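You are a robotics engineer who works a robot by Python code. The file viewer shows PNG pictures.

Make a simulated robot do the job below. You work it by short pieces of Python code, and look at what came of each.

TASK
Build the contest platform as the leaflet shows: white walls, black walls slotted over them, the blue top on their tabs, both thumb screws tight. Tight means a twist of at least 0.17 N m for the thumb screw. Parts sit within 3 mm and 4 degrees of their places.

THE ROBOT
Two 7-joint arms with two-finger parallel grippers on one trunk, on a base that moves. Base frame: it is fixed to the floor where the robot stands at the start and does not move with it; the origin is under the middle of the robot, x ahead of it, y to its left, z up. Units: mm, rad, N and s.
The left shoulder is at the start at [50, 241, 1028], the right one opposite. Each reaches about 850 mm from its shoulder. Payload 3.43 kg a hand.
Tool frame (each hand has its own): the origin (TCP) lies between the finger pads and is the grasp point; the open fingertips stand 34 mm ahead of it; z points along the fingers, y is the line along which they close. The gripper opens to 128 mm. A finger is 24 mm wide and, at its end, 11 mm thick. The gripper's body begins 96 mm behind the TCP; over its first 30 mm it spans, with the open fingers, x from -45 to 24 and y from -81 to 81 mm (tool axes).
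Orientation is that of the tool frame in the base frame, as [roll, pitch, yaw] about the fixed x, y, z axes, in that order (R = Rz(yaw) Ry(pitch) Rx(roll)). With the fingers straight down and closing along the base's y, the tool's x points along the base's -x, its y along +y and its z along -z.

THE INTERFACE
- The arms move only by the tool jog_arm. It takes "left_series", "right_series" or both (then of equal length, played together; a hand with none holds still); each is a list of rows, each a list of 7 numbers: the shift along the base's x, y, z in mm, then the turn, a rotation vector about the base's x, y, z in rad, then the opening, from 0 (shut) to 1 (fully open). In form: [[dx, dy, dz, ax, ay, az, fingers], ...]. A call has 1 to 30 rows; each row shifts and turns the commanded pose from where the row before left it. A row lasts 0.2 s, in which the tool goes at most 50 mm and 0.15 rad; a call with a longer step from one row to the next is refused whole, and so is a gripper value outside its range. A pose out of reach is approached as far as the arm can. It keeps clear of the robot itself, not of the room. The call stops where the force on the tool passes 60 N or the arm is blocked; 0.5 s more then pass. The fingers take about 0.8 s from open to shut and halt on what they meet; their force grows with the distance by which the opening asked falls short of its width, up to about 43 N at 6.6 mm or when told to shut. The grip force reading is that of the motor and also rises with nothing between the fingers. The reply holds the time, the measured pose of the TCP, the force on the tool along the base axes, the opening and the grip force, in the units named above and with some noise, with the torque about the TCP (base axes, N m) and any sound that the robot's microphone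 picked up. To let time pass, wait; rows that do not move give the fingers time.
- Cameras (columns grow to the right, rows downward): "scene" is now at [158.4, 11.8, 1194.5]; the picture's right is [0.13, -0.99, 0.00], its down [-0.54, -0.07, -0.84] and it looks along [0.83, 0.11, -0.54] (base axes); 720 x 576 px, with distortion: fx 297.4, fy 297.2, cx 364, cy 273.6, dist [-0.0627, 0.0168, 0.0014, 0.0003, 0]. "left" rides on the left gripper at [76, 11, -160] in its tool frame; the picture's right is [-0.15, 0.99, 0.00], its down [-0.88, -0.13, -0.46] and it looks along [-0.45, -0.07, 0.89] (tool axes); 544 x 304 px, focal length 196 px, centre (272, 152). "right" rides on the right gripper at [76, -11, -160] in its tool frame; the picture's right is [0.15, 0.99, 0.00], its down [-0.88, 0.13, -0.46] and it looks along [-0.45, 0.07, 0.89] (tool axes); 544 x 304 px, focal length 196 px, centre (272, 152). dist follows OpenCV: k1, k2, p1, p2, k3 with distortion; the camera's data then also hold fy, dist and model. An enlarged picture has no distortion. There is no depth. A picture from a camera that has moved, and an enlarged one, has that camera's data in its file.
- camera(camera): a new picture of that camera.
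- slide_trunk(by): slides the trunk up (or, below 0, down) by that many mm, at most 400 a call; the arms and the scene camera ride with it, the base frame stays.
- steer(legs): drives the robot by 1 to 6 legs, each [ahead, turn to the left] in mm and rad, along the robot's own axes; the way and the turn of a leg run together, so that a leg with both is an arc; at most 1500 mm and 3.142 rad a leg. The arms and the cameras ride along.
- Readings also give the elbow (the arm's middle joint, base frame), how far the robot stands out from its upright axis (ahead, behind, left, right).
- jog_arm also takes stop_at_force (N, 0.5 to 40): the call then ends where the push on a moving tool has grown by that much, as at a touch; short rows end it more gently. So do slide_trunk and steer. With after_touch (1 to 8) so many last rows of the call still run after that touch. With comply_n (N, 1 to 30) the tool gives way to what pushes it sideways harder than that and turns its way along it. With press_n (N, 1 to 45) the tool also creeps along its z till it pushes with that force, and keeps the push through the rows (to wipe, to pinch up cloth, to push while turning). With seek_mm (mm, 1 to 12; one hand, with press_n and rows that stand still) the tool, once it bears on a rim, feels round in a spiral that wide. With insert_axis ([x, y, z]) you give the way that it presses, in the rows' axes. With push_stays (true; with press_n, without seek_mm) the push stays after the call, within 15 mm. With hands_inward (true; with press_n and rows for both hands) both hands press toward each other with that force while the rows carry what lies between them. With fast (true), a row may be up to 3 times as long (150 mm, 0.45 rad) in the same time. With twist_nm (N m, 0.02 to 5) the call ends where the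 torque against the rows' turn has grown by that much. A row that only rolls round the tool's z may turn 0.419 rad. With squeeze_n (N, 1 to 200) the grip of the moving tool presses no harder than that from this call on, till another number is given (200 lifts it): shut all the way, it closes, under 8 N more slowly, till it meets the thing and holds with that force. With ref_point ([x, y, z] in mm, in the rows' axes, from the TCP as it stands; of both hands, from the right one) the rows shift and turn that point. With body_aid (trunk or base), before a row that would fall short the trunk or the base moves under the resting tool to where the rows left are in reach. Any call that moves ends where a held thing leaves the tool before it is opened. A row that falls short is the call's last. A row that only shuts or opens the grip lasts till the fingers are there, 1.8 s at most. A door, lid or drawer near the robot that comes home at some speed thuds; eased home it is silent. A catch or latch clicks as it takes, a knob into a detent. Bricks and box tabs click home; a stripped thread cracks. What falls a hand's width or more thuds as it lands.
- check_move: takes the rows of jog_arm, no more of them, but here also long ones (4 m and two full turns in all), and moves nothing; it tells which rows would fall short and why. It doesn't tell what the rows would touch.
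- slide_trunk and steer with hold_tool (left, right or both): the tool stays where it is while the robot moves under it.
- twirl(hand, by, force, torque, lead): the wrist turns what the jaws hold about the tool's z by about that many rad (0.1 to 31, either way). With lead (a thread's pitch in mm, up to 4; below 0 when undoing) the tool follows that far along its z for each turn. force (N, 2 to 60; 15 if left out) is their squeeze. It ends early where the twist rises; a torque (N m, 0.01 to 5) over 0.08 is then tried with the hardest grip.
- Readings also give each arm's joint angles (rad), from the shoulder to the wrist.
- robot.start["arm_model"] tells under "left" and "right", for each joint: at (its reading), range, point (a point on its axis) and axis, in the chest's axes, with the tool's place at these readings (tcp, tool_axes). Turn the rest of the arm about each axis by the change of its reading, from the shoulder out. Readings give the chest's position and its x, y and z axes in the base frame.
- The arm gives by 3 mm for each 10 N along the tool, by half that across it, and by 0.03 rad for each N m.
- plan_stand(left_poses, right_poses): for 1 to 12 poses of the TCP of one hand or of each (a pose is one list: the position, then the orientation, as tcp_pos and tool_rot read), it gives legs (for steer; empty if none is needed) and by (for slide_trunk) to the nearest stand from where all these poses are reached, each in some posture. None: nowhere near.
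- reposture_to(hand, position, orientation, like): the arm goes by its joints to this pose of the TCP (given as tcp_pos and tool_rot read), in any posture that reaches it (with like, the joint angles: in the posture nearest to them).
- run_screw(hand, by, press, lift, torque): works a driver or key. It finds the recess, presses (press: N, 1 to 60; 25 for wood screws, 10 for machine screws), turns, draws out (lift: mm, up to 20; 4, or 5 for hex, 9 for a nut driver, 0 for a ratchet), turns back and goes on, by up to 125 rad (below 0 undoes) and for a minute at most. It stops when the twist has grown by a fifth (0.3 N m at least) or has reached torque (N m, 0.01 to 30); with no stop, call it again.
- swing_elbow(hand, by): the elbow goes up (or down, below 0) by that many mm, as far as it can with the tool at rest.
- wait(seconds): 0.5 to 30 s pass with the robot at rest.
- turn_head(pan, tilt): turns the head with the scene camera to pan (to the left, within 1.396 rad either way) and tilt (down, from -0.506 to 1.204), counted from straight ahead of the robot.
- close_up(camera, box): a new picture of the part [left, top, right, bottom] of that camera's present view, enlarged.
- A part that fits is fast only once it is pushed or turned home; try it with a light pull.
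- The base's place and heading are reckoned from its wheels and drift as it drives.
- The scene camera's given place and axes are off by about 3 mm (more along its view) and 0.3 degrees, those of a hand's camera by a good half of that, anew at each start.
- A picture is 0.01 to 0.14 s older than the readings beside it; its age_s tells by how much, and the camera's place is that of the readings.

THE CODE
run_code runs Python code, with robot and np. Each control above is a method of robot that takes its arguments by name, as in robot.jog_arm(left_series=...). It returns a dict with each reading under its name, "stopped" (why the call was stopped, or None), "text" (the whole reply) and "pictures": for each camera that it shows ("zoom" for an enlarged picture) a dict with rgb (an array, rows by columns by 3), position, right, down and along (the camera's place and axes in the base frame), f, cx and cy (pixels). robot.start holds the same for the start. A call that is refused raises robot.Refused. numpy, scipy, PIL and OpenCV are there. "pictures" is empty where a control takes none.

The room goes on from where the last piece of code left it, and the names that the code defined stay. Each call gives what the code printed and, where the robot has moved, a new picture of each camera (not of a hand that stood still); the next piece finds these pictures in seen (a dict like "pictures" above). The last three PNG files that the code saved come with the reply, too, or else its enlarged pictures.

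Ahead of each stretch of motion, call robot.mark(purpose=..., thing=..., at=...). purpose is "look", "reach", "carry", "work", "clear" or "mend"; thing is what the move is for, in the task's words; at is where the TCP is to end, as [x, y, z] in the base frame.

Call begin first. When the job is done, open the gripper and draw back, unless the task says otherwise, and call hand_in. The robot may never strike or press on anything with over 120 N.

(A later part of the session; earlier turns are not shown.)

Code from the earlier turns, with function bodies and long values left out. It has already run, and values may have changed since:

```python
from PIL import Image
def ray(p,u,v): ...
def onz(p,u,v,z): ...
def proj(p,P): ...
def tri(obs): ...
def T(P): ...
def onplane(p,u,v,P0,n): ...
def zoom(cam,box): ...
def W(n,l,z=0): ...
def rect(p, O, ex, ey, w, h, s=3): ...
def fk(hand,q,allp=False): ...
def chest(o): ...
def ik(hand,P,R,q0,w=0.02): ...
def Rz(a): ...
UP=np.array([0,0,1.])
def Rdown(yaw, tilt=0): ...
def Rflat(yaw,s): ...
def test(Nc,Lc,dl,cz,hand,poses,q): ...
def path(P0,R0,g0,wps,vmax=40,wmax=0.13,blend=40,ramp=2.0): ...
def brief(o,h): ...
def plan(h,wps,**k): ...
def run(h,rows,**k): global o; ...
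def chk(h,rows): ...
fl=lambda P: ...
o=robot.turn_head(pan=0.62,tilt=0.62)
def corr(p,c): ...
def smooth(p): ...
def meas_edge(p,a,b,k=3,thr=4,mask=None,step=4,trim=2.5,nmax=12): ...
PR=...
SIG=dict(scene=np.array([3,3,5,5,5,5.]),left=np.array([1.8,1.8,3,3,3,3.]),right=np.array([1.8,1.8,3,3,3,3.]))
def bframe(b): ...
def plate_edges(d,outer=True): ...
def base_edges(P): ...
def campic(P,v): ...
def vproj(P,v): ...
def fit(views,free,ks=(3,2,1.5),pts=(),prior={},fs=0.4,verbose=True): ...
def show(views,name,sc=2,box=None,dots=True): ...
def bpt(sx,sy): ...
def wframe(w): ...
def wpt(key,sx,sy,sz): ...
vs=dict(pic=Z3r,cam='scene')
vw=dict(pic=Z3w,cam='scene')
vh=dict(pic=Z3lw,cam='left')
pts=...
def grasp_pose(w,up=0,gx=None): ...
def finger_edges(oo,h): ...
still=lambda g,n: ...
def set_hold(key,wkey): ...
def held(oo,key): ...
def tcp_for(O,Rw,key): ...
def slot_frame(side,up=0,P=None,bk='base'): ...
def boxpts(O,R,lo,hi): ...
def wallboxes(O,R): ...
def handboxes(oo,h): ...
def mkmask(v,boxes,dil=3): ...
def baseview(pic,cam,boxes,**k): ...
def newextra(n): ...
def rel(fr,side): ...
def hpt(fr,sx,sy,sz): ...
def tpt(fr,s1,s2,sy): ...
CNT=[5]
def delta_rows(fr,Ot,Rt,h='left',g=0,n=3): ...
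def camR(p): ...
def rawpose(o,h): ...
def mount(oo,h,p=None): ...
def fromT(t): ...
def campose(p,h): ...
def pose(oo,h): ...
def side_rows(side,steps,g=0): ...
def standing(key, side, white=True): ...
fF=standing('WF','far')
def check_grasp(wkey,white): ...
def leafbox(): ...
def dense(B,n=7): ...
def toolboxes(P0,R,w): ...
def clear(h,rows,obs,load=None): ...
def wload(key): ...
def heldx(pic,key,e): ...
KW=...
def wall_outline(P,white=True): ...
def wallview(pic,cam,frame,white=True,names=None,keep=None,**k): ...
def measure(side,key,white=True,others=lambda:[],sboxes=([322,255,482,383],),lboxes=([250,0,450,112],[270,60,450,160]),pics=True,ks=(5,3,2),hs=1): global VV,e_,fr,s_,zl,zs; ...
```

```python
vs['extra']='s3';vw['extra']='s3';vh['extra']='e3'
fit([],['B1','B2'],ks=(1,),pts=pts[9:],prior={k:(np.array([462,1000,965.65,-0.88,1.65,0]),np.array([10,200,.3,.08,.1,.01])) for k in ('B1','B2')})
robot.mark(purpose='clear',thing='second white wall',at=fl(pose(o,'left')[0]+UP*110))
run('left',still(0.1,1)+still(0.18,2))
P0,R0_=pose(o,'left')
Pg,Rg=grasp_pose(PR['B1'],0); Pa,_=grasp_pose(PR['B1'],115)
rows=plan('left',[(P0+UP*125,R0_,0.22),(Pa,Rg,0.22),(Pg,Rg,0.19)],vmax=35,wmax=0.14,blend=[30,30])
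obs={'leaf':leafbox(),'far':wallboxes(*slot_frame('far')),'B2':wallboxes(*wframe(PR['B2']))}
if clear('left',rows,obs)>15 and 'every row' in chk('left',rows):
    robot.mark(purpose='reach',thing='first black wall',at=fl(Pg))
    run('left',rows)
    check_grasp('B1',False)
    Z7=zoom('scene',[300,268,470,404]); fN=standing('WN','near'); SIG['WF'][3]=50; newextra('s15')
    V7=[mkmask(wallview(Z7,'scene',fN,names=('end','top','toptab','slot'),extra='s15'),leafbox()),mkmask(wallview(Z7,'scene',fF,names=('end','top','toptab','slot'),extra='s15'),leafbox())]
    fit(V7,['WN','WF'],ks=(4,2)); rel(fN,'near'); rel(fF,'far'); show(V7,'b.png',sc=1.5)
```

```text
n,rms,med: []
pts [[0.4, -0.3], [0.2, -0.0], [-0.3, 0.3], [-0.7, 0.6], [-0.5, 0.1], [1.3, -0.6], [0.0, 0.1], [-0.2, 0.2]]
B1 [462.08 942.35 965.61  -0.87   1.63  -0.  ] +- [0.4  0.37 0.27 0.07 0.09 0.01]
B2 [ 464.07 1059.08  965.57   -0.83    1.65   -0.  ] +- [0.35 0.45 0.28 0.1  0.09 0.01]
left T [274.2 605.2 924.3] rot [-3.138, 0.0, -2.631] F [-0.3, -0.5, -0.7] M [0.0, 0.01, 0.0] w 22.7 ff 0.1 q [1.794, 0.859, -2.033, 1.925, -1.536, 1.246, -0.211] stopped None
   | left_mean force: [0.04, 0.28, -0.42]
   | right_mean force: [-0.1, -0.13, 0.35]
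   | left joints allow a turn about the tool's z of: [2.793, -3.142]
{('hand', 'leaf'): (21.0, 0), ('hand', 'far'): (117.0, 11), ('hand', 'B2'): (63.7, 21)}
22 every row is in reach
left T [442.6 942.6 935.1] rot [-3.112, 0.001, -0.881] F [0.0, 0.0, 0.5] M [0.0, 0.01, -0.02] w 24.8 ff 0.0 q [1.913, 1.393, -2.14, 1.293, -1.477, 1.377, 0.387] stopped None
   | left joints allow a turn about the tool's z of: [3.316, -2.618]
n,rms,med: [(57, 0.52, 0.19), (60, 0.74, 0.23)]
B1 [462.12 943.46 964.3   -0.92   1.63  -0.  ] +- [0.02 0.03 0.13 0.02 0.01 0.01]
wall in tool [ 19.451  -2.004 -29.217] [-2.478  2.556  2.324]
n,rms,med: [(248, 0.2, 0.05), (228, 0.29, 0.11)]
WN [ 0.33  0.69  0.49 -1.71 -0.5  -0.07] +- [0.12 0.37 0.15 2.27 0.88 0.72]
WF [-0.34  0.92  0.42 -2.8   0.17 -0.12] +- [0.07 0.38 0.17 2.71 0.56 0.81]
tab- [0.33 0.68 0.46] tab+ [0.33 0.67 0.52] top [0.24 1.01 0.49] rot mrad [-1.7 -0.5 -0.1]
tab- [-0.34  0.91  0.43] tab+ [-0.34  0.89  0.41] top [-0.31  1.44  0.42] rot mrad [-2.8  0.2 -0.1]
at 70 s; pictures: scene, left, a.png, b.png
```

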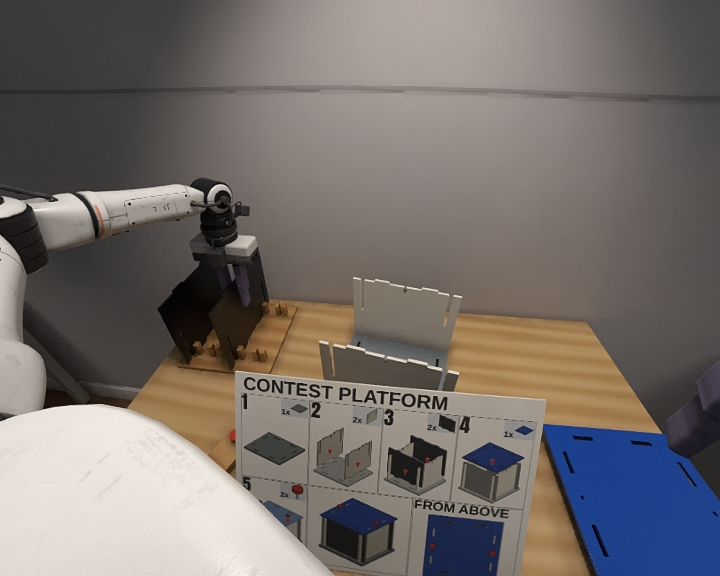

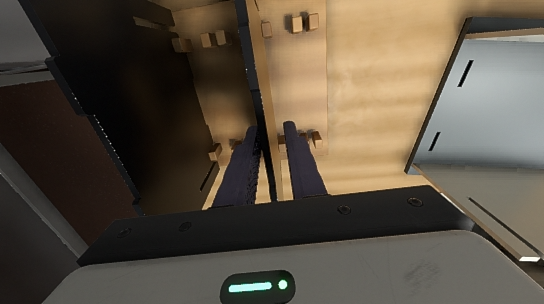

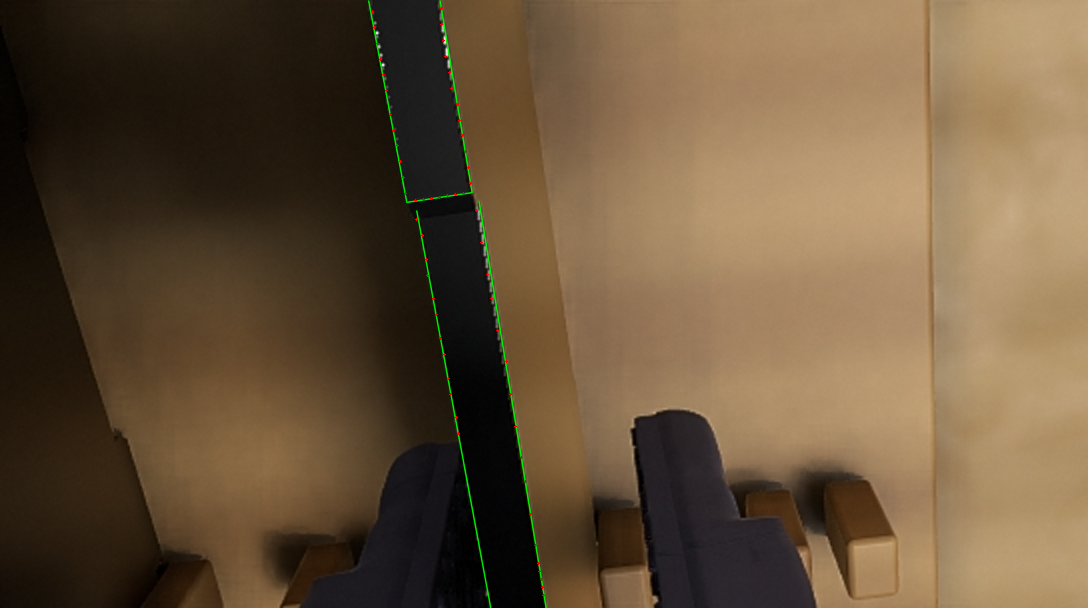

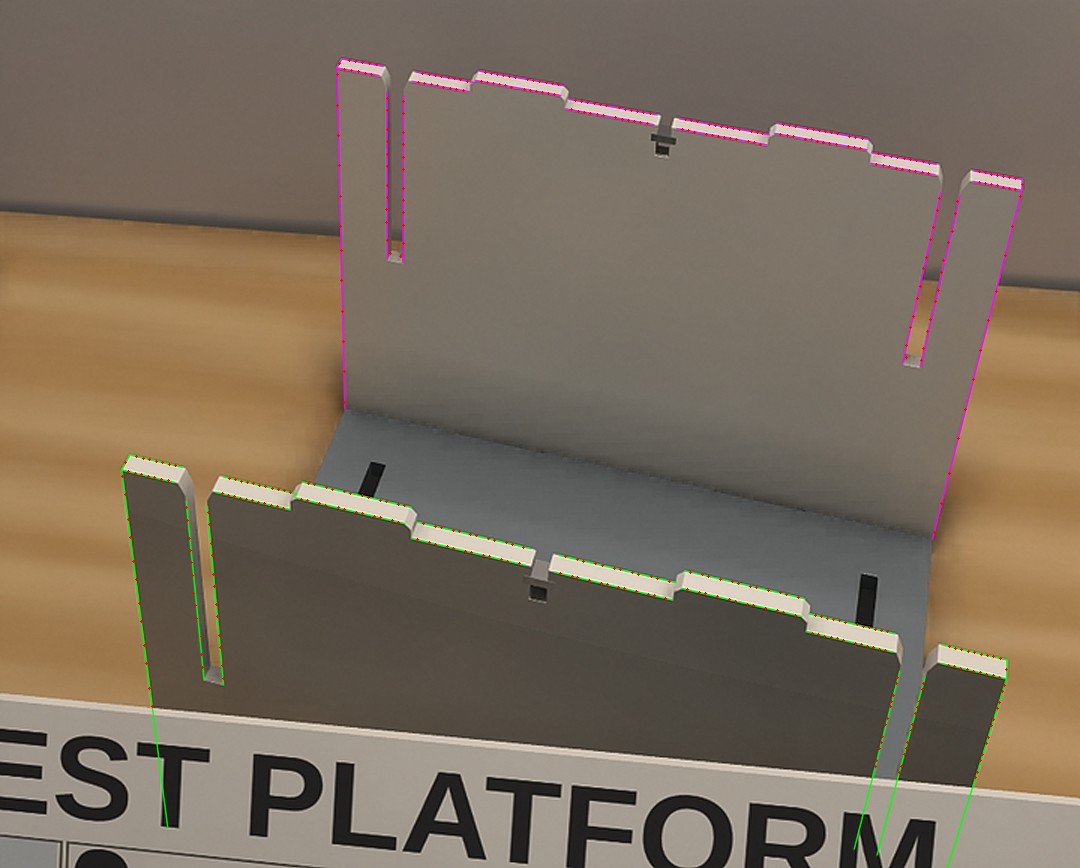

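```python
P0,R0_=pose(o,'left')
run('left',[fl(np.r_[-R0_[:,1]*2.0,0,0,0,0.1])]+still(0,3))
set_hold('h3','B1'); PR['h3'][1]=0.3; PR['h3'][3]=-0.8
H=PR['wd'][0]
P0,R0_=pose(o,'left')
Pt,Rt=tcp_for(*slot_frame('right',H+20),'h3')
Pl=P0-R0_[:,2]*225
rows=plan('left',[(Pl,R0_,0),(Pt+UP*32,Rt,0),(Pt,Rt,0)],vmax=32,wmax=0.14,blend=[90,20])
obs={'leaf':leafbox(),'far':wallboxes(*slot_frame('far')),'near':wallboxes(*slot_frame('near')),'B2':wallboxes(*wframe(PR['B2']))}
if clear('left',rows,obs,wload('h3'))>10 and 'every row' in chk('left',rows):
    robot.mark(purpose='carry',thing='first black wall',at=fl(Pt-UP*(H+20)))
    run('left',rows+still(0,2)); print(T(Pt))
    z=zoom('scene',[380,200,600,400]); z=zoom('left',[120,0,420,168])
```

```text
left T [442.2 944.6 935.5] rot [-3.116, 0.001, -0.883] F [-0.7, -1.6, 1.0] M [-0.05, 0.08, -0.03] w 5.8 ff 42.8 q [1.915, 1.401, -2.136, 1.292, -1.477, 1.381, 0.377] stopped None
   | left_mean force: [-0.56, -0.4, 0.5]
   | right_mean force: [-0.18, 0.58, 0.26]
   | left joints allow a turn about the tool's z of: [3.316, -2.618]
hold [ 19.926   0.152 -28.756] [ 2.708 -0.876  2.53 ]
{('hand', 'leaf'): (160.7, 25), ('hand', 'far'): (137.9, 25), ('hand', 'near'): (137.9, 25), ('hand', 'B2'): (67.2, 0), ('load', 'leaf'): (50.9, 25), ('load', 'far'): (17.1, 25), ('load', 'near'): (16.9, 25), ('load', 'B2'): (109.3, 4)}
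26 every row is in reach
left T [ 331.5  471.6 1133.8] rot [-3.138, 0.004, -1.057] F [-0.6, 0.8, -2.4] M [0.04, 0.04, 0.0] w 5.8 ff 42.9 q [2.002, 0.384, -1.805, 1.189, -1.176, 1.663, 1.112] stopped None
   | left_mean force: [0.18, 0.15, -3.22]
   | right_mean force: [0.11, -0.01, -0.16]
   | left joints allow a turn about the tool's z of: [4.014, -2.094]
[ 332.035  470.132 1133.913]
at 77 s; pictures: scene, left, 160_zoom.png, 161_zoom.png
```

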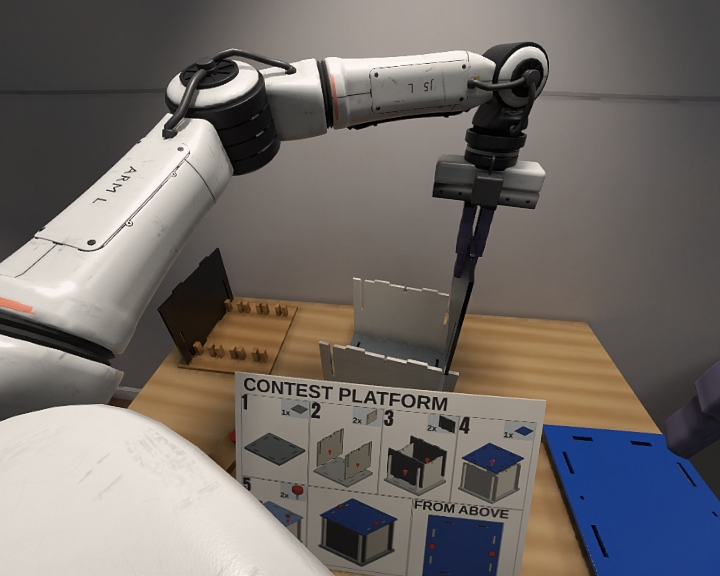

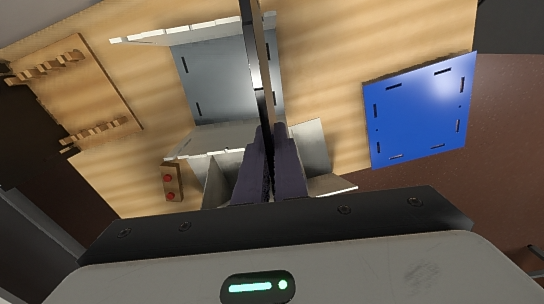

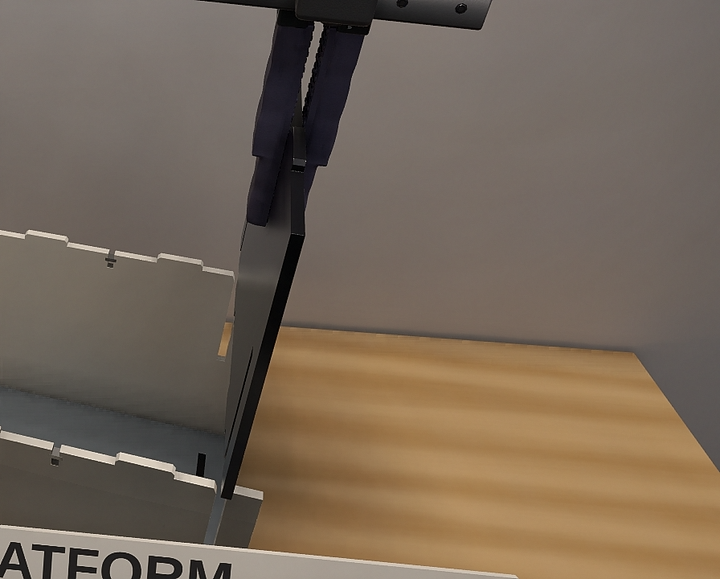

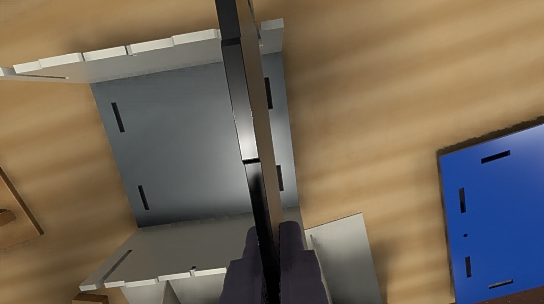

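```python
PR['WF']=np.array([-0.25,0.3,0,0,0,0]); PR['WN']=np.array([0.25,-0.1,0,0,0,0])
def relb(fr,side):
    O,R=fr(PR); Os,Rs=slot_frame(side); H=PR['wd'][0]; a=PR['dim'][1]; sy=1 if side=='left' else -1
    for nm,f,sx in (('near',fN,-1),('far',fF,1)):
        Ow,Rw=f(PR); pw=Ow+Rw@np.array([-sy*a,0,0]); print(nm,'mouth offset',(Rs.T@(O+R@np.array([sx*a,0,-H])-pw)).round(2))
    rel(fr,side)
def measureB(side,key,sboxes,lboxes,others=lambda:[],ks=(5,3,2),hs=1):
    global VV,fr,zs,zl,e_,s_
    CNT[0]+=1; e=e_=newextra(f'e{CNT[0]}'); s=s_=newextra(f's{CNT[0]}'); SIG[e]=SIG[e]*2.5
    hb=handboxes(o,'left'); ob=others(); hb2=hb+toolboxes(*pose(o,'left'),6)[1:4]
    zs=[zoom('scene',b) for b in sboxes]; zl=[zoom('left',b) for b in ([205,0,325,67],[215,75,335,142])+tuple(lboxes)]
    fr=heldx(zl[0],key,e)
    pri={key:(PR[key].copy(),hs*np.array([1,.5,1,3,2,2.])),'base':(PR['base'].copy(),np.array([.3,.3,.1,.06]))}
    for k in ks:
        wb=wallboxes(*fr(PR)); bF=wallboxes(*fF(PR)); bN=wallboxes(*fN(PR)); VV={}
        for i,z in enumerate(zl):
            VV['l',i]=[mkmask(wallview(z,'left',fF,names=('top','toptab','end'),extra=e),hb+wb+ob),mkmask(wallview(z,'left',fN,names=('top','toptab','end'),extra=e),hb+wb+ob),baseview(z,'left',hb+wb+ob+bF+bN,extra=e)]
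            if i<2: VV['l',i].append(mkmask(wallview(z,'left',fr,False,names=('top','toptab','bot'),extra=e,thr=2.5),hb))
        for i,z in enumerate(zs):
            oc=hb2+leafbox()+ob
            VV['s',i]=[mkmask(wallview(z,'scene',fF,names=('top','toptab','end','slot'),extra=s),oc+wb),mkmask(wallview(z,'scene',fN,names=('top','toptab','end','slot'),extra=s),oc+wb),
                       mkmask(wallview(z,'scene',fr,False,extra=s,keep=lambda e:e[0]<=0 or e[6] in('top','toptab','end')),oc)]
        fit(sum(VV.values(),[]),['base',key,e,s,'WF','WN'],ks=(k,),prior=pri,verbose=(k==ks[-1]))
    relb(fr,side)
    show(VV['l',0],'a.png',dots=False); show(VV['s',0],'b.png',sc=1.5,dots=False)
KB=dict(sboxes=([390,250,560,386],[300,268,470,404]),lboxes=([100,0,400,168],))
measureB('right','h3',**KB)
eB=e_; ZBl=zoom('left',[310,45,544,176]); ZSl=zoom('left',[125,155,216,206]); ZR=zoom('right',[330,110,544,230])
Image.fromarray(ZR['rgb']).resize((1088,608)).save('c.png')
```

```text
n,rms,med: [(93, 0.31, 0.1), (27, 0.26, 0.23), (80, 0.51, 0.17), (12, 0.21, 0.14), (26, 0.22, 0.2), (81, 1.09, 0.34), (111, 0.17, 0.07), (58, 0.19, 0.1), (59, 0.17, 0.14), (112, 0.19, 0.13), (126, 0.26, 0.08), (100, 0.41, 0.13), (197, 0.25, 0.11), (247, 0.22, 0.06), (94, 0.47, 0.14)]
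base [371.21 566.4  772.14 -10.99] +- [0.36 0.28 0.1  0.04]
h3 [ 19.89   0.32 -28.89  -0.85   0.42   0.46] +- [0.01 0.02 0.1  0.12 1.24 0.26]
e15 [ 1.39 -0.94 -0.89 -3.59 -0.34 -0.84] +- [0.39 0.54 0.28 1.07 0.7  0.62]
s15 [-0.19  0.38 -0.37 -1.15  0.28 -0.48] +- [0.37 0.51 0.33 0.82 0.57 0.73]
WF [ 0.01  0.01 -0.56 -4.09  0.32  1.14] +- [0.09 0.19 0.27 1.32 0.64 0.56]
WN [ 0.74 -0.02  0.02  0.21 -0.73  0.25] +- [0.11 0.23 0.2  1.48 0.79 0.82]
near mouth offset [-1.6   0.43 21.14]
far mouth offset [-2.52  0.64 20.35]
tab- [ -1.69   0.01 206.17] tab+ [ -1.69   0.41 205.37] top [ -0.29  -0.08 205.76] rot mrad [1.5 7.2 3.6]
at 77 s; pictures: a.png, b.png, c.png
```

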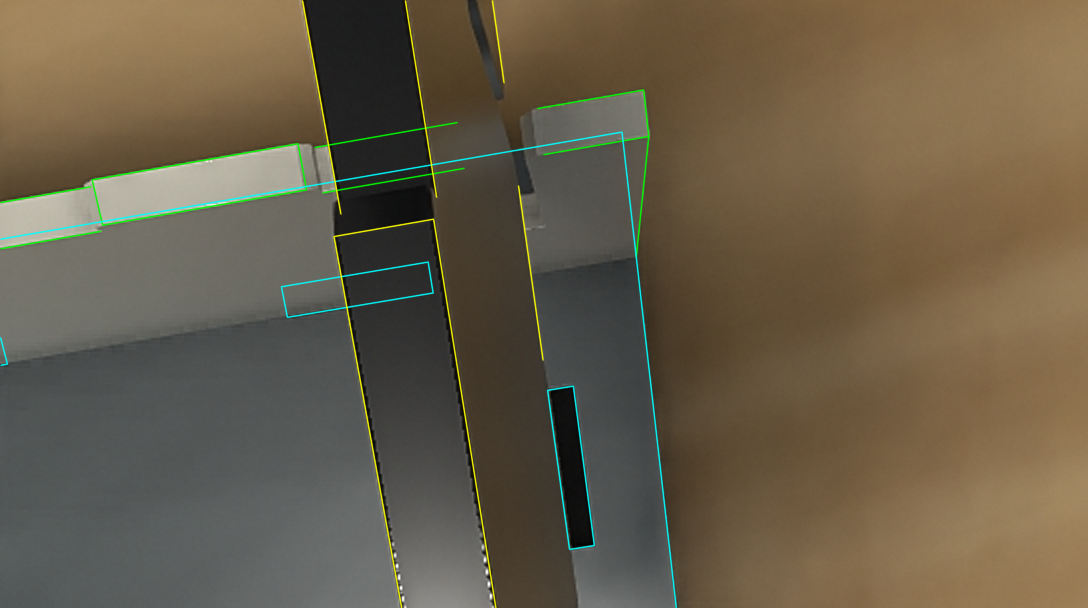

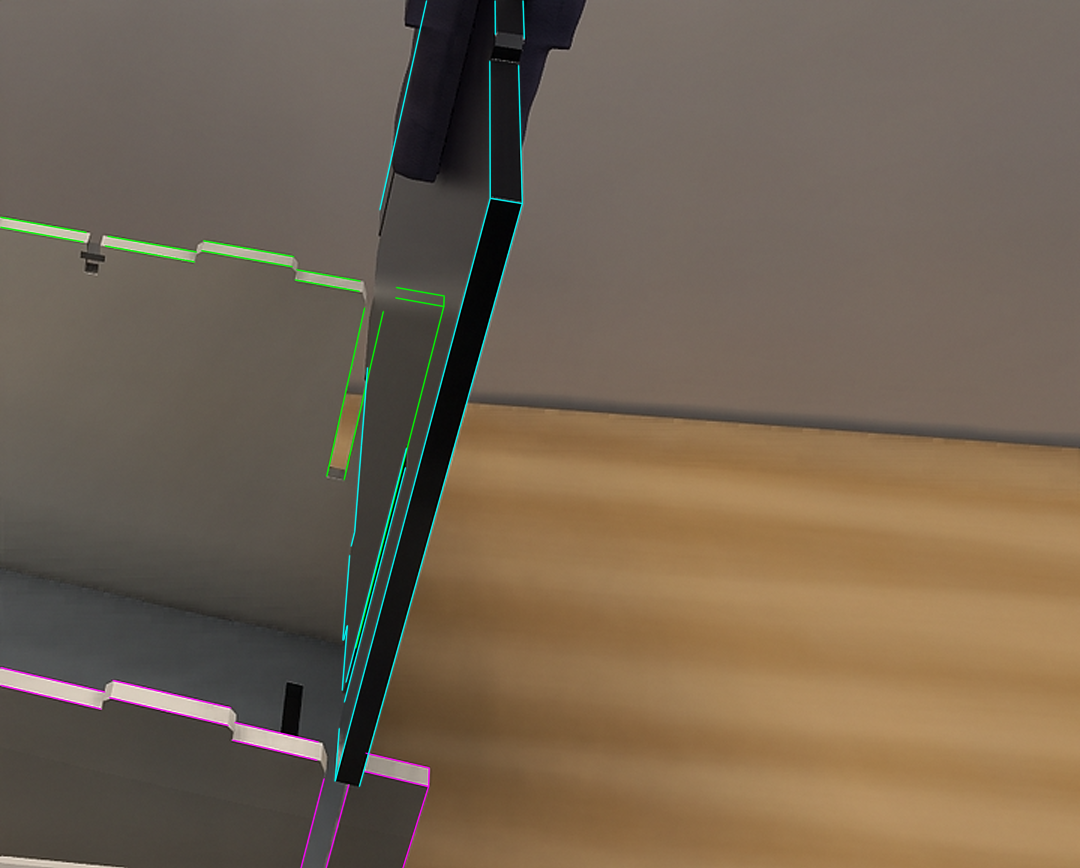

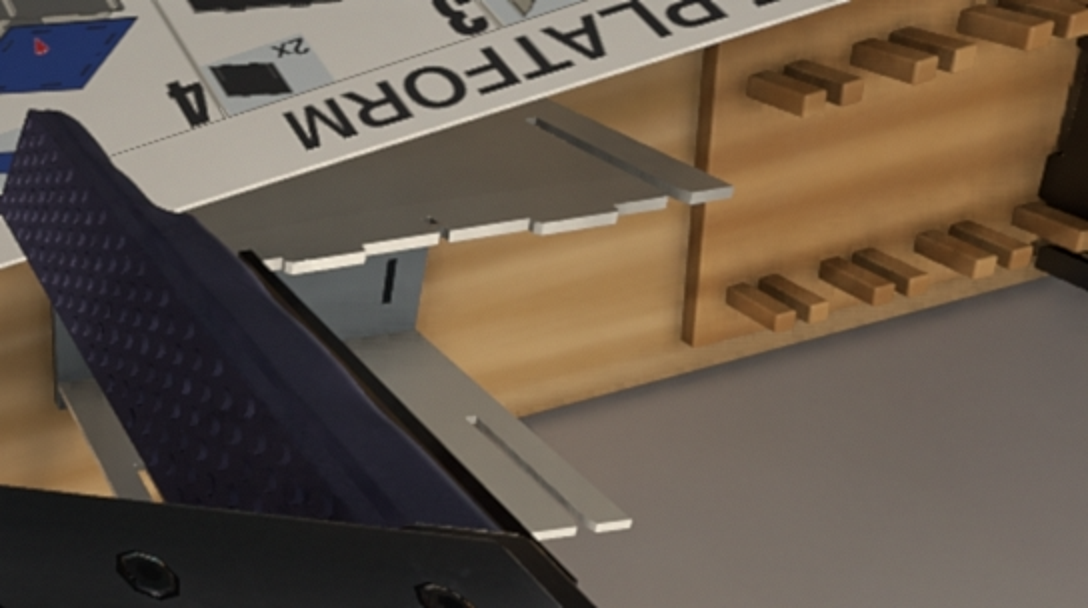

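```python
run('left',side_rows('right',[(0.4,-0.15,-3,0,-0.002,-0.001),(0.4,-0.15,-4,0,-0.002,-0.001),(0.2,-0.1,-4,0,-0.001,-0.0005)]+[(0,0,-4)]*5+[(0,0,-5)]*15)+still(0,2),stop_at_force=6)
KB['sboxes']=([385,270,555,406],[300,268,470,404])
measureB('right','h3',hs=0.3,**KB)
```

```text
left T [ 334.6  470.3 1026.4] rot [-3.136, -0.002, -1.058] F [-0.5, 0.7, -3.3] M [0.06, 0.0, 0.0] w 5.8 ff 43.0 q [1.857, 0.421, -1.892, 1.307, -1.269, 1.454, 1.164] stopped None
   | left_mean force: [0.45, -0.16, -3.38]
   | right_mean force: [-0.25, 0.08, -0.55]
   | left joints allow a turn about the tool's z of: [4.189, -2.094]
n,rms,med: [(59, 0.28, 0.2), (25, 0.22, 0.12), (77, 0.72, 0.18), (2, 0.25, 0.25), (25, 0.36, 0.29), (81, 1.08, 0.27), (105, 0.18, 0.09), (12, 0.19, 0.16), (59, 0.22, 0.14), (81, 0.15, 0.11), (96, 0.12, 0.05), (84, 0.69, 0.17), (163, 0.23, 0.13), (217, 0.15, 0.05), (87, 0.78, 0.16)]
base [371.41 566.44 772.15 -11.01] +- [0.35 0.27 0.1  0.04]
h3 [ 19.89   0.31 -28.96  -0.71  -1.94   0.2 ] +- [0.01 0.02 0.12 0.14 1.93 0.28]
e16 [ 0.71 -1.19  0.61 -5.7  -0.17 -0.95] +- [0.34 0.47 0.26 1.09 0.7  0.65]
s16 [-0.06  0.26 -0.33 -0.36  0.04 -0.56] +- [0.34 0.41 0.34 0.62 0.55 0.73]
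WF [-0.04 -0.01  0.03 -8.38  0.06  1.52] +- [0.08 0.16 0.19 1.23 0.64 0.54]
WN [ 0.73 -0.09  0.19 -5.87 -0.7   0.71] +- [0.13 0.22 0.23 1.77 0.87 0.91]
near mouth offset [ -0.27   0.91 -87.62]
far mouth offset [ -0.91   1.09 -88.71]
tab- [ 0.74  0.53 97.6 ] tab+ [ 0.74  0.97 96.89] top [ 2.   -0.2  97.24] rot mrad [4.9 6.5 4. ]
at 82 s; pictures: scene, left, a.png, b.png
```

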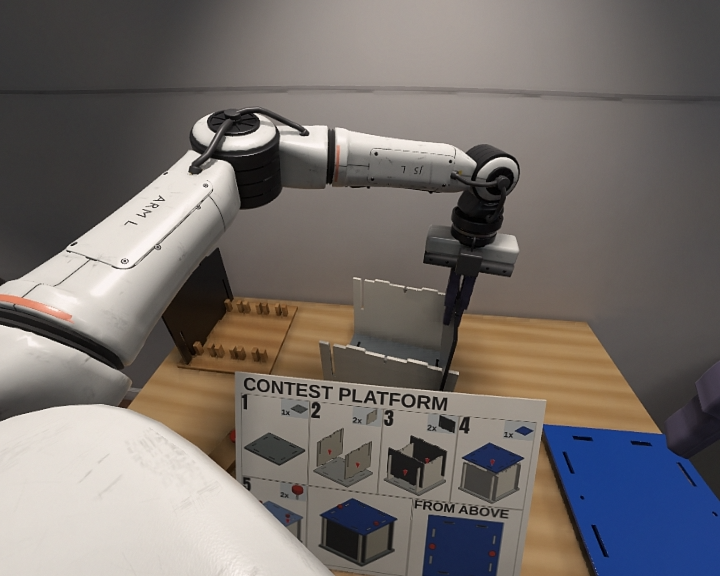

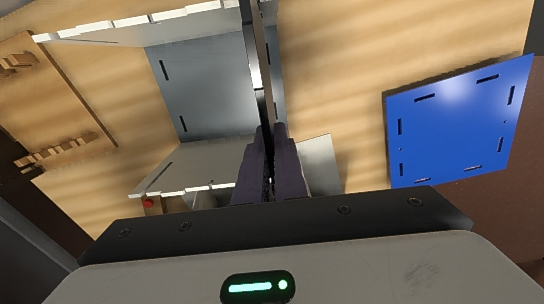

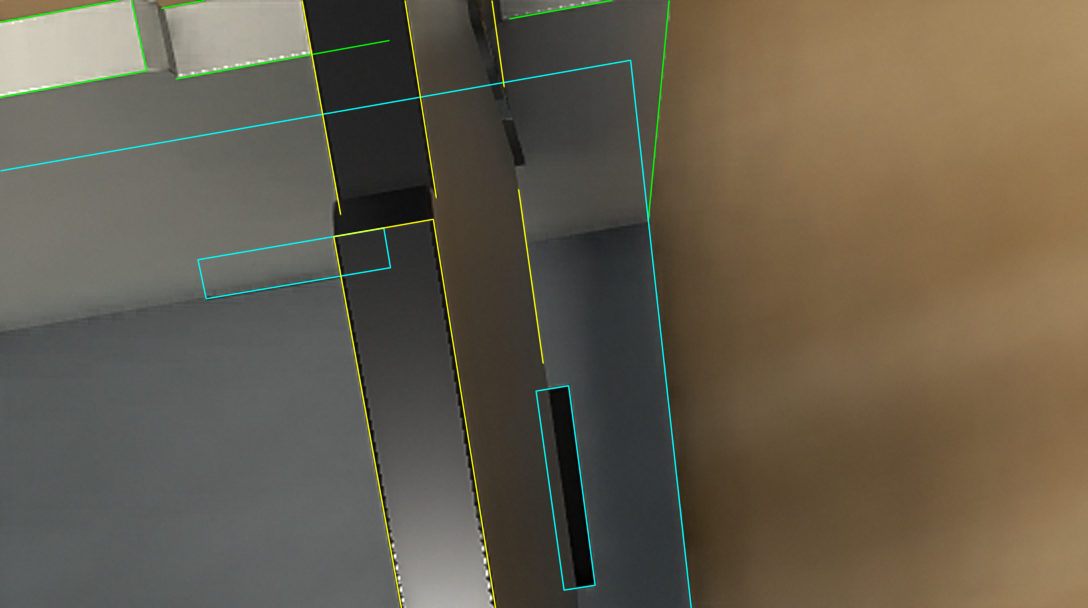

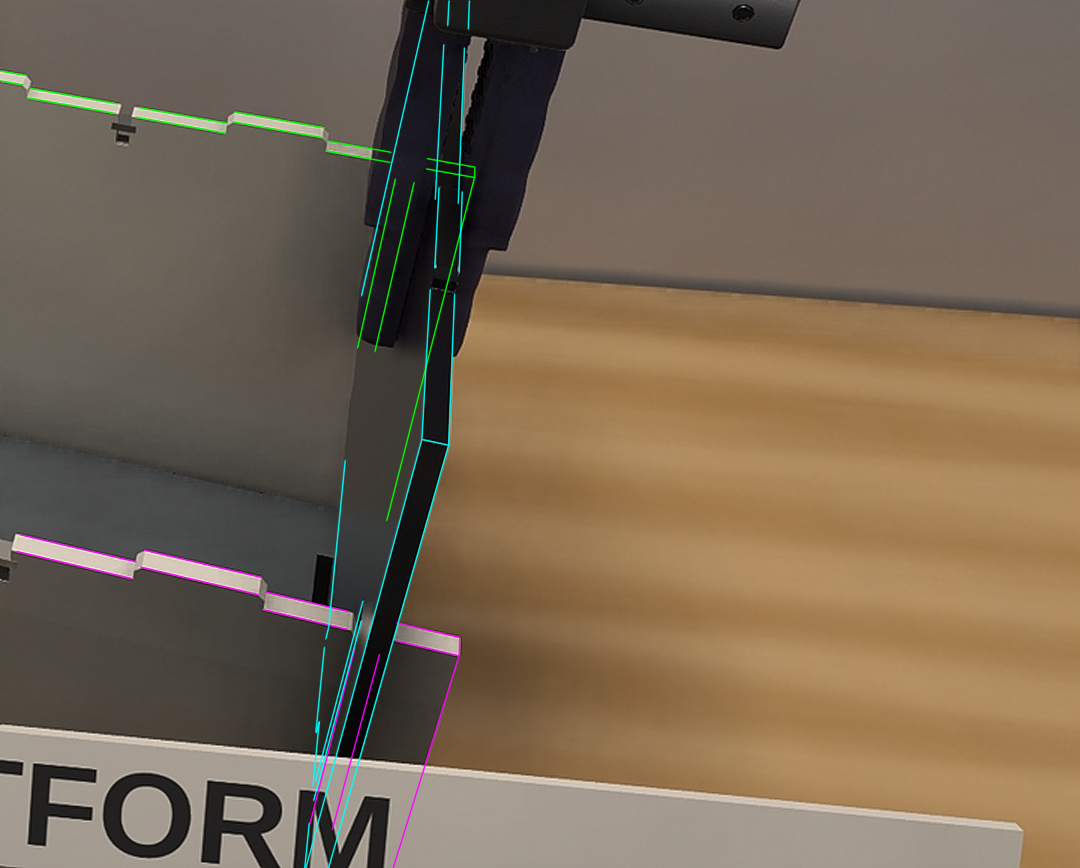

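```python
run('left',side_rows('right',[(-0.4,-0.05,-2,-0.001,-0.0012,-0.0008)]*4+[(0,0,-4)]*2+[(0,0,-6)]*11+[(0,0,-3)])+still(0,2),stop_at_force=8)
measureB('right','h3',hs=0.3,**KB)
```

```text
left T [332.8 471.3 941.4] rot [-3.141, -0.008, -1.066] F [-1.9, -0.7, -2.6] M [0.1, 0.05, 0.13] w 5.8 ff 43.2 q [1.719, 0.421, -1.941, 1.328, -1.365, 1.304, 1.183] stopped None
   | left_mean force: [-1.69, -0.49, -3.06]
   | right_mean force: [0.26, 0.05, -0.36]
   | left joints allow a turn about the tool's z of: [4.189, -1.92]
n,rms,med: [(12, 0.3, 0.24), (12, 0.43, 0.37), (71, 0.77, 0.21), (12, 0.36, 0.21), (75, 1.09, 0.57), (8, 0.18, 0.16), (1, 0.01, 0.01), (64, 0.23, 0.14), (29, 0.11, 0.09), (93, 0.11, 0.06), (51, 0.2, 0.16), (111, 0.28, 0.09), (214, 0.12, 0.05), (50, 0.22, 0.14)]
base [371.58 566.49 772.14 -11.06] +- [0.33 0.28 0.1  0.06]
h3 [ 19.89   0.27 -28.92  -0.93  -1.7   -1.45] +- [0.01 0.02 0.09 0.17 0.66 0.33]
e17 [ 1.11 -0.54  0.32 -1.45 -0.52 -0.93] +- [0.38 0.42 0.23 1.07 0.96 0.79]
s17 [-0.06  0.06 -0.37 -1.39 -0.32 -0.8 ] +- [0.35 0.37 0.36 0.73 0.6  0.89]
WF [-0.22  0.12 -0.01  0.99 -0.13  1.78] +- [0.11 0.24 0.26 2.41 0.75 1.4 ]
WN [-0.09 -0.   -0.02  0.87  0.29  3.54] +- [0.19 0.27 0.24 1.82 0.86 1.08]
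near mouth offset [   0.28    0.09 -172.93]
far mouth offset [   0.36   -0.48 -172.38]
tab- [ 0.51  0.04 12.44] tab+ [ 0.51 -0.15 12.76] top [-0.06 -0.01 12.6 ] rot mrad [-0.2 -2.9 -1.8]
at 87 s; pictures: scene, left, a.png, b.png
```

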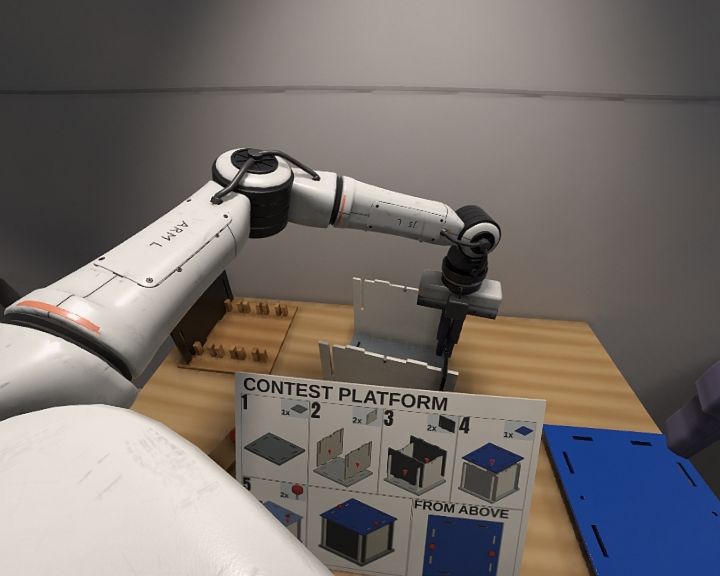

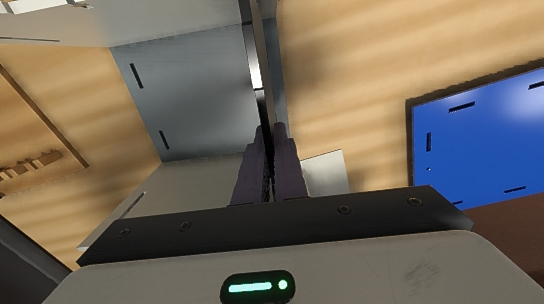

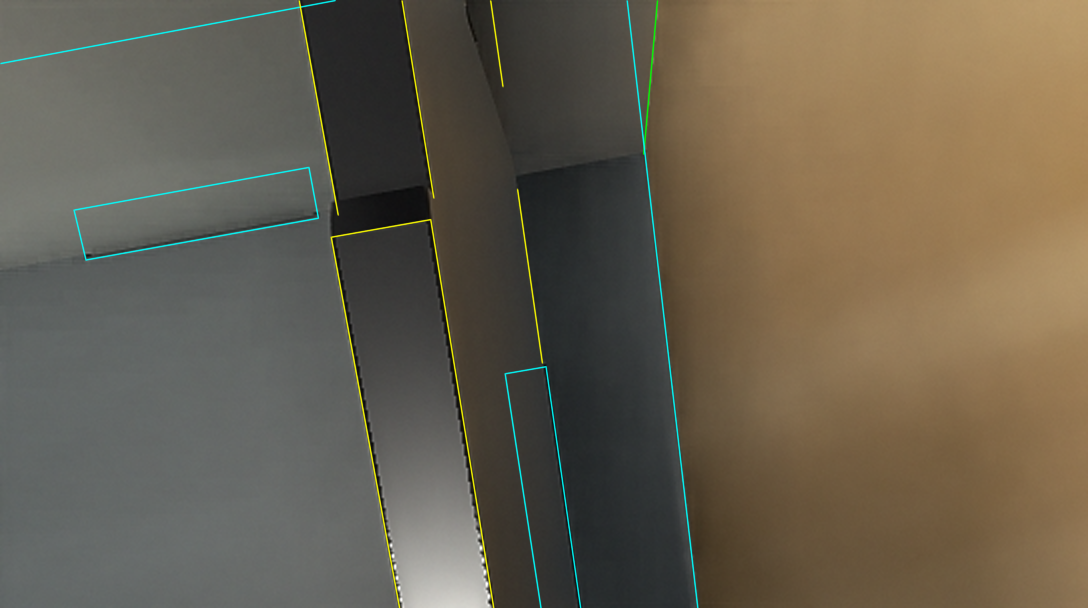

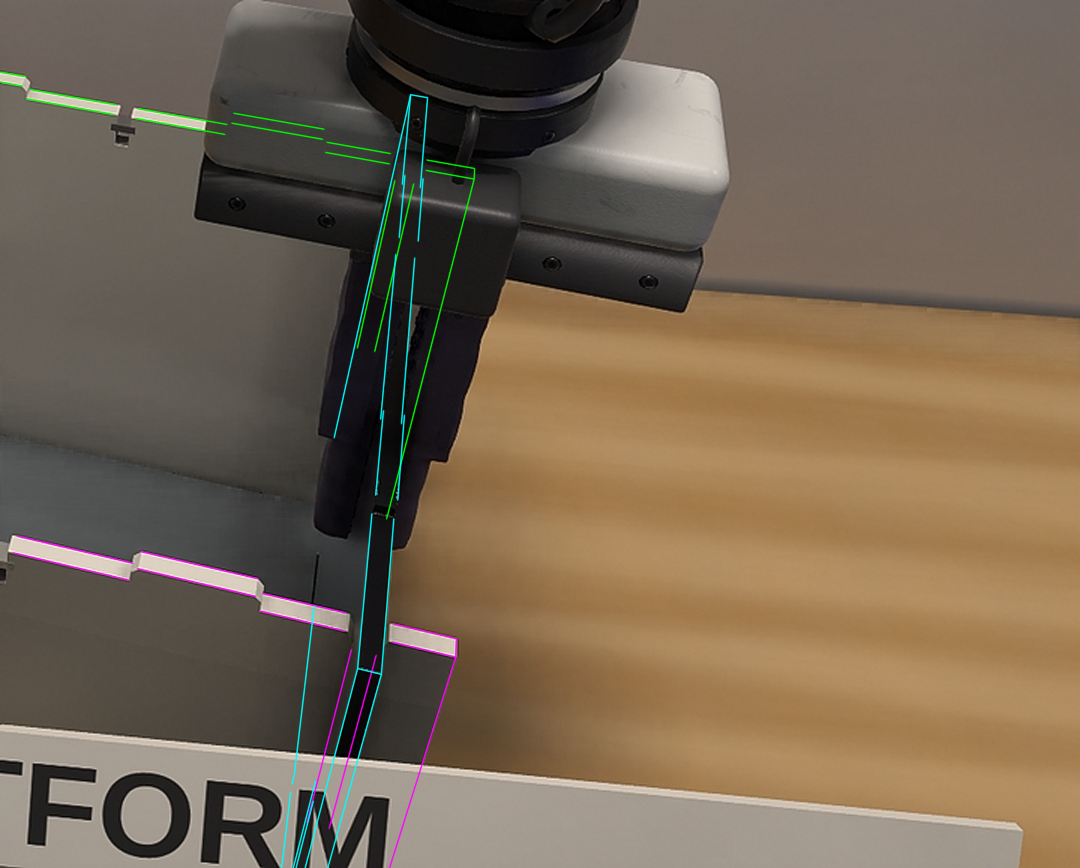

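```python
robot.mark(purpose='work',thing='first black wall',at=fl(pose(o,'left')[0]-UP*12.6))
run('left',side_rows('right',[(0,-0.12,-1.5,0,0.0004,0.0013)]*3+[(0,0,-1.6)]*8)+still(0,2),stop_at_force=10)
measureB('right','h3',hs=0.3,**KB)
```

```text
left T [332.8 471.4 927.6] rot [3.14, -0.002, -1.067] F [1.7, -1.4, 1.9] M [0.35, 0.1, 0.12] w 5.8 ff 42.9 q [1.709, 0.407, -1.974, 1.309, -1.351, 1.271, 1.171] stopped None
   | left_mean force: [1.08, -1.21, 2.82]
   | right_mean force: [-0.1, -0.2, -0.42]
   | left joints allow a turn about the tool's z of: [4.189, -1.92]
n,rms,med: [(12, 0.38, 0.21), (12, 0.34, 0.29), (73, 0.69, 0.21), (12, 0.52, 0.36), (81, 1.05, 0.22), (5, 0.27, 0.21), (66, 0.21, 0.13), (29, 0.1, 0.08), (93, 0.1, 0.06), (40, 0.19, 0.13), (111, 0.23, 0.09), (213, 0.12, 0.05), (41, 0.19, 0.11)]
base [371.68 566.48 772.15 -11.06] +- [0.3  0.28 0.1  0.05]
h3 [ 19.89   0.28 -28.93  -0.8   -1.6   -1.22] +- [0.01 0.02 0.08 0.14 0.6  0.28]
e18 [ 0.95 -1.34 -0.03 -1.64  0.19 -2.13] +- [0.4  0.44 0.24 1.09 1.06 0.77]
s18 [-0.21  0.1  -0.25 -1.24  0.12 -0.35] +- [0.39 0.37 0.33 0.75 0.61 0.8 ]
WF [-0.15 -0.01 -0.02 -0.1   0.16  1.46] +- [0.12 0.31 0.26 2.62 0.76 1.61]
WN [-0.16  0.   -0.08  0.93  0.41  2.83] +- [0.22 0.3  0.24 1.9  0.88 1.15]
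near mouth offset [   0.26    0.02 -186.33]
far mouth offset [   0.23   -0.49 -186.82]
tab- [ 0.37 -0.01 -1.27] tab+ [ 0.37 -0.26 -1.49] top [ 0.74 -0.06 -1.38] rot mrad [-0.4  1.9 -2.3]
at 89 s; pictures: scene, left, a.png, b.png
```

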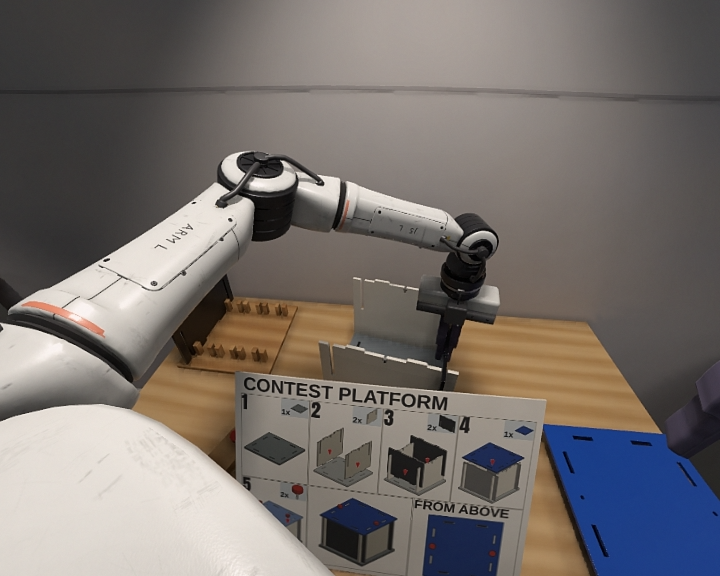

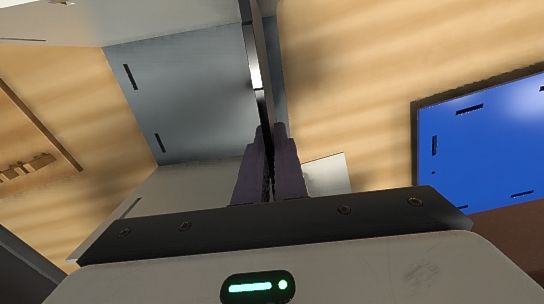

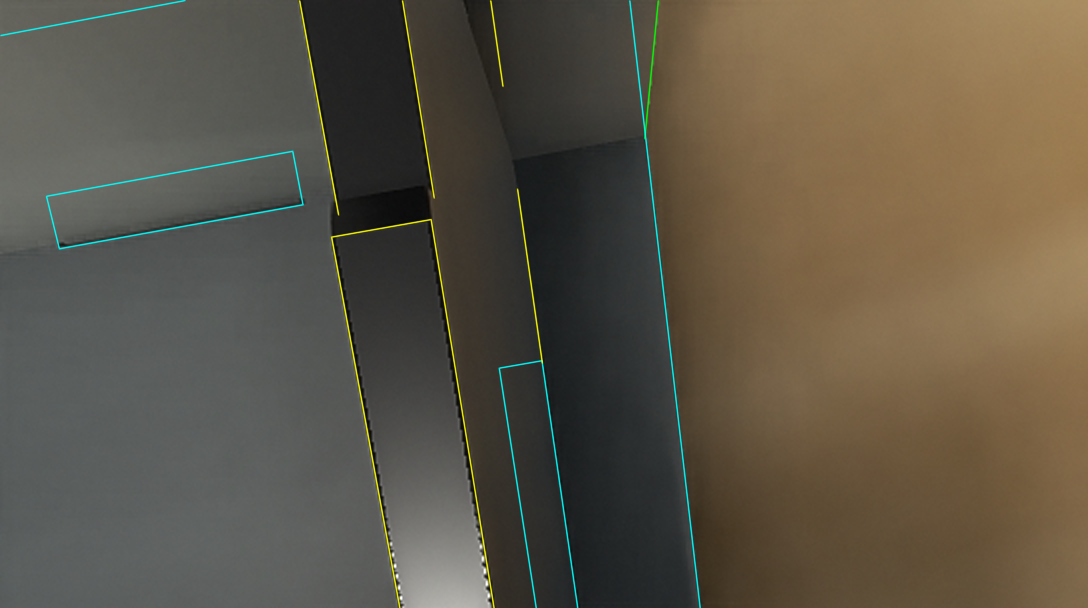

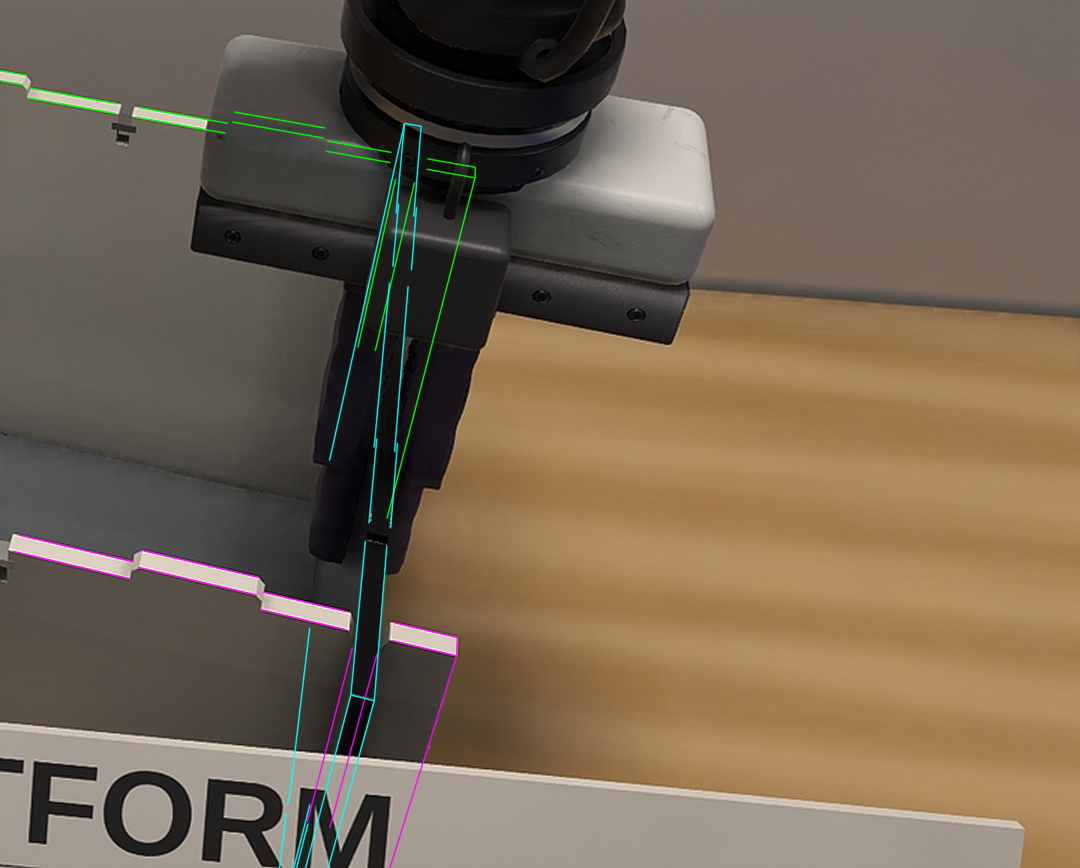

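```python
robot.mark(purpose='clear',thing='first black wall',at=fl(pose(o,'left')[0]+UP*110))
run('left',still(0.1,1)+still(0.18,2))
P0,R0_=pose(o,'left'); PR['B2'][1]+=0.8; PR['B2'][2]=965
Pg,Rg=grasp_pose(PR['B2'],0); Pa,_=grasp_pose(PR['B2'],110)
rows=plan('left',[(P0+UP*115,R0_,0.22),(Pa,Rg,0.22),(Pg,Rg,0.19)],vmax=40,wmax=0.14,blend=[30,25])
obs={'leaf':leafbox(),'far':wallboxes(*slot_frame('far')),'near':wallboxes(*slot_frame('near'))}
if clear('left',rows,obs)>15 and 'every row' in chk('left',rows):
    robot.mark(purpose='reach',thing='second black wall',at=fl(Pg))
    run('left',rows)
    check_grasp('B2',False)
    Z8=zoom('scene',[300,268,470,404]); Image.fromarray(Z8['rgb']).save('b.png')
```

```text
left T [333.3 471.3 928.3] rot [3.14, -0.004, -1.067] F [-0.7, -0.3, -0.2] M [-0.01, -0.02, 0.02] w 22.5 ff 0.0 q [1.71, 0.408, -1.976, 1.314, -1.353, 1.269, 1.175] stopped None
   | left_mean force: [0.26, -0.28, -0.04]
   | right_mean force: [0.1, -0.03, 0.14]
   | left joints allow a turn about the tool's z of: [4.189, -1.92]
{('hand', 'leaf'): (104.0, 0), ('hand', 'far'): (94.8, 0), ('hand', 'near'): (64.8, 10)}
23 every row is in reach
left T [ 446.2 1061.4  932.9] rot [-3.111, -0.002, -0.886] F [-0.1, 0.4, 0.0] M [-0.03, 0.0, -0.01] w 24.7 ff 0.1 q [1.866, 1.463, -2.112, 0.99, -1.436, 1.379, 0.017] stopped None
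   | left joints allow a turn about the tool's z of: [2.967, -2.967]
n,rms,med: [(54, 0.5, 0.18), (58, 0.72, 0.23)]
B2 [ 464.12 1059.49  965.82   -0.84    1.65    0.  ] +- [0.02 0.03 0.14 0.02 0.01 0.01]
wall in tool [ 18.094   0.693 -32.888] [ 0.479 -3.443 -2.649]
at 96 s; pictures: scene, left, a.png, b.png
```

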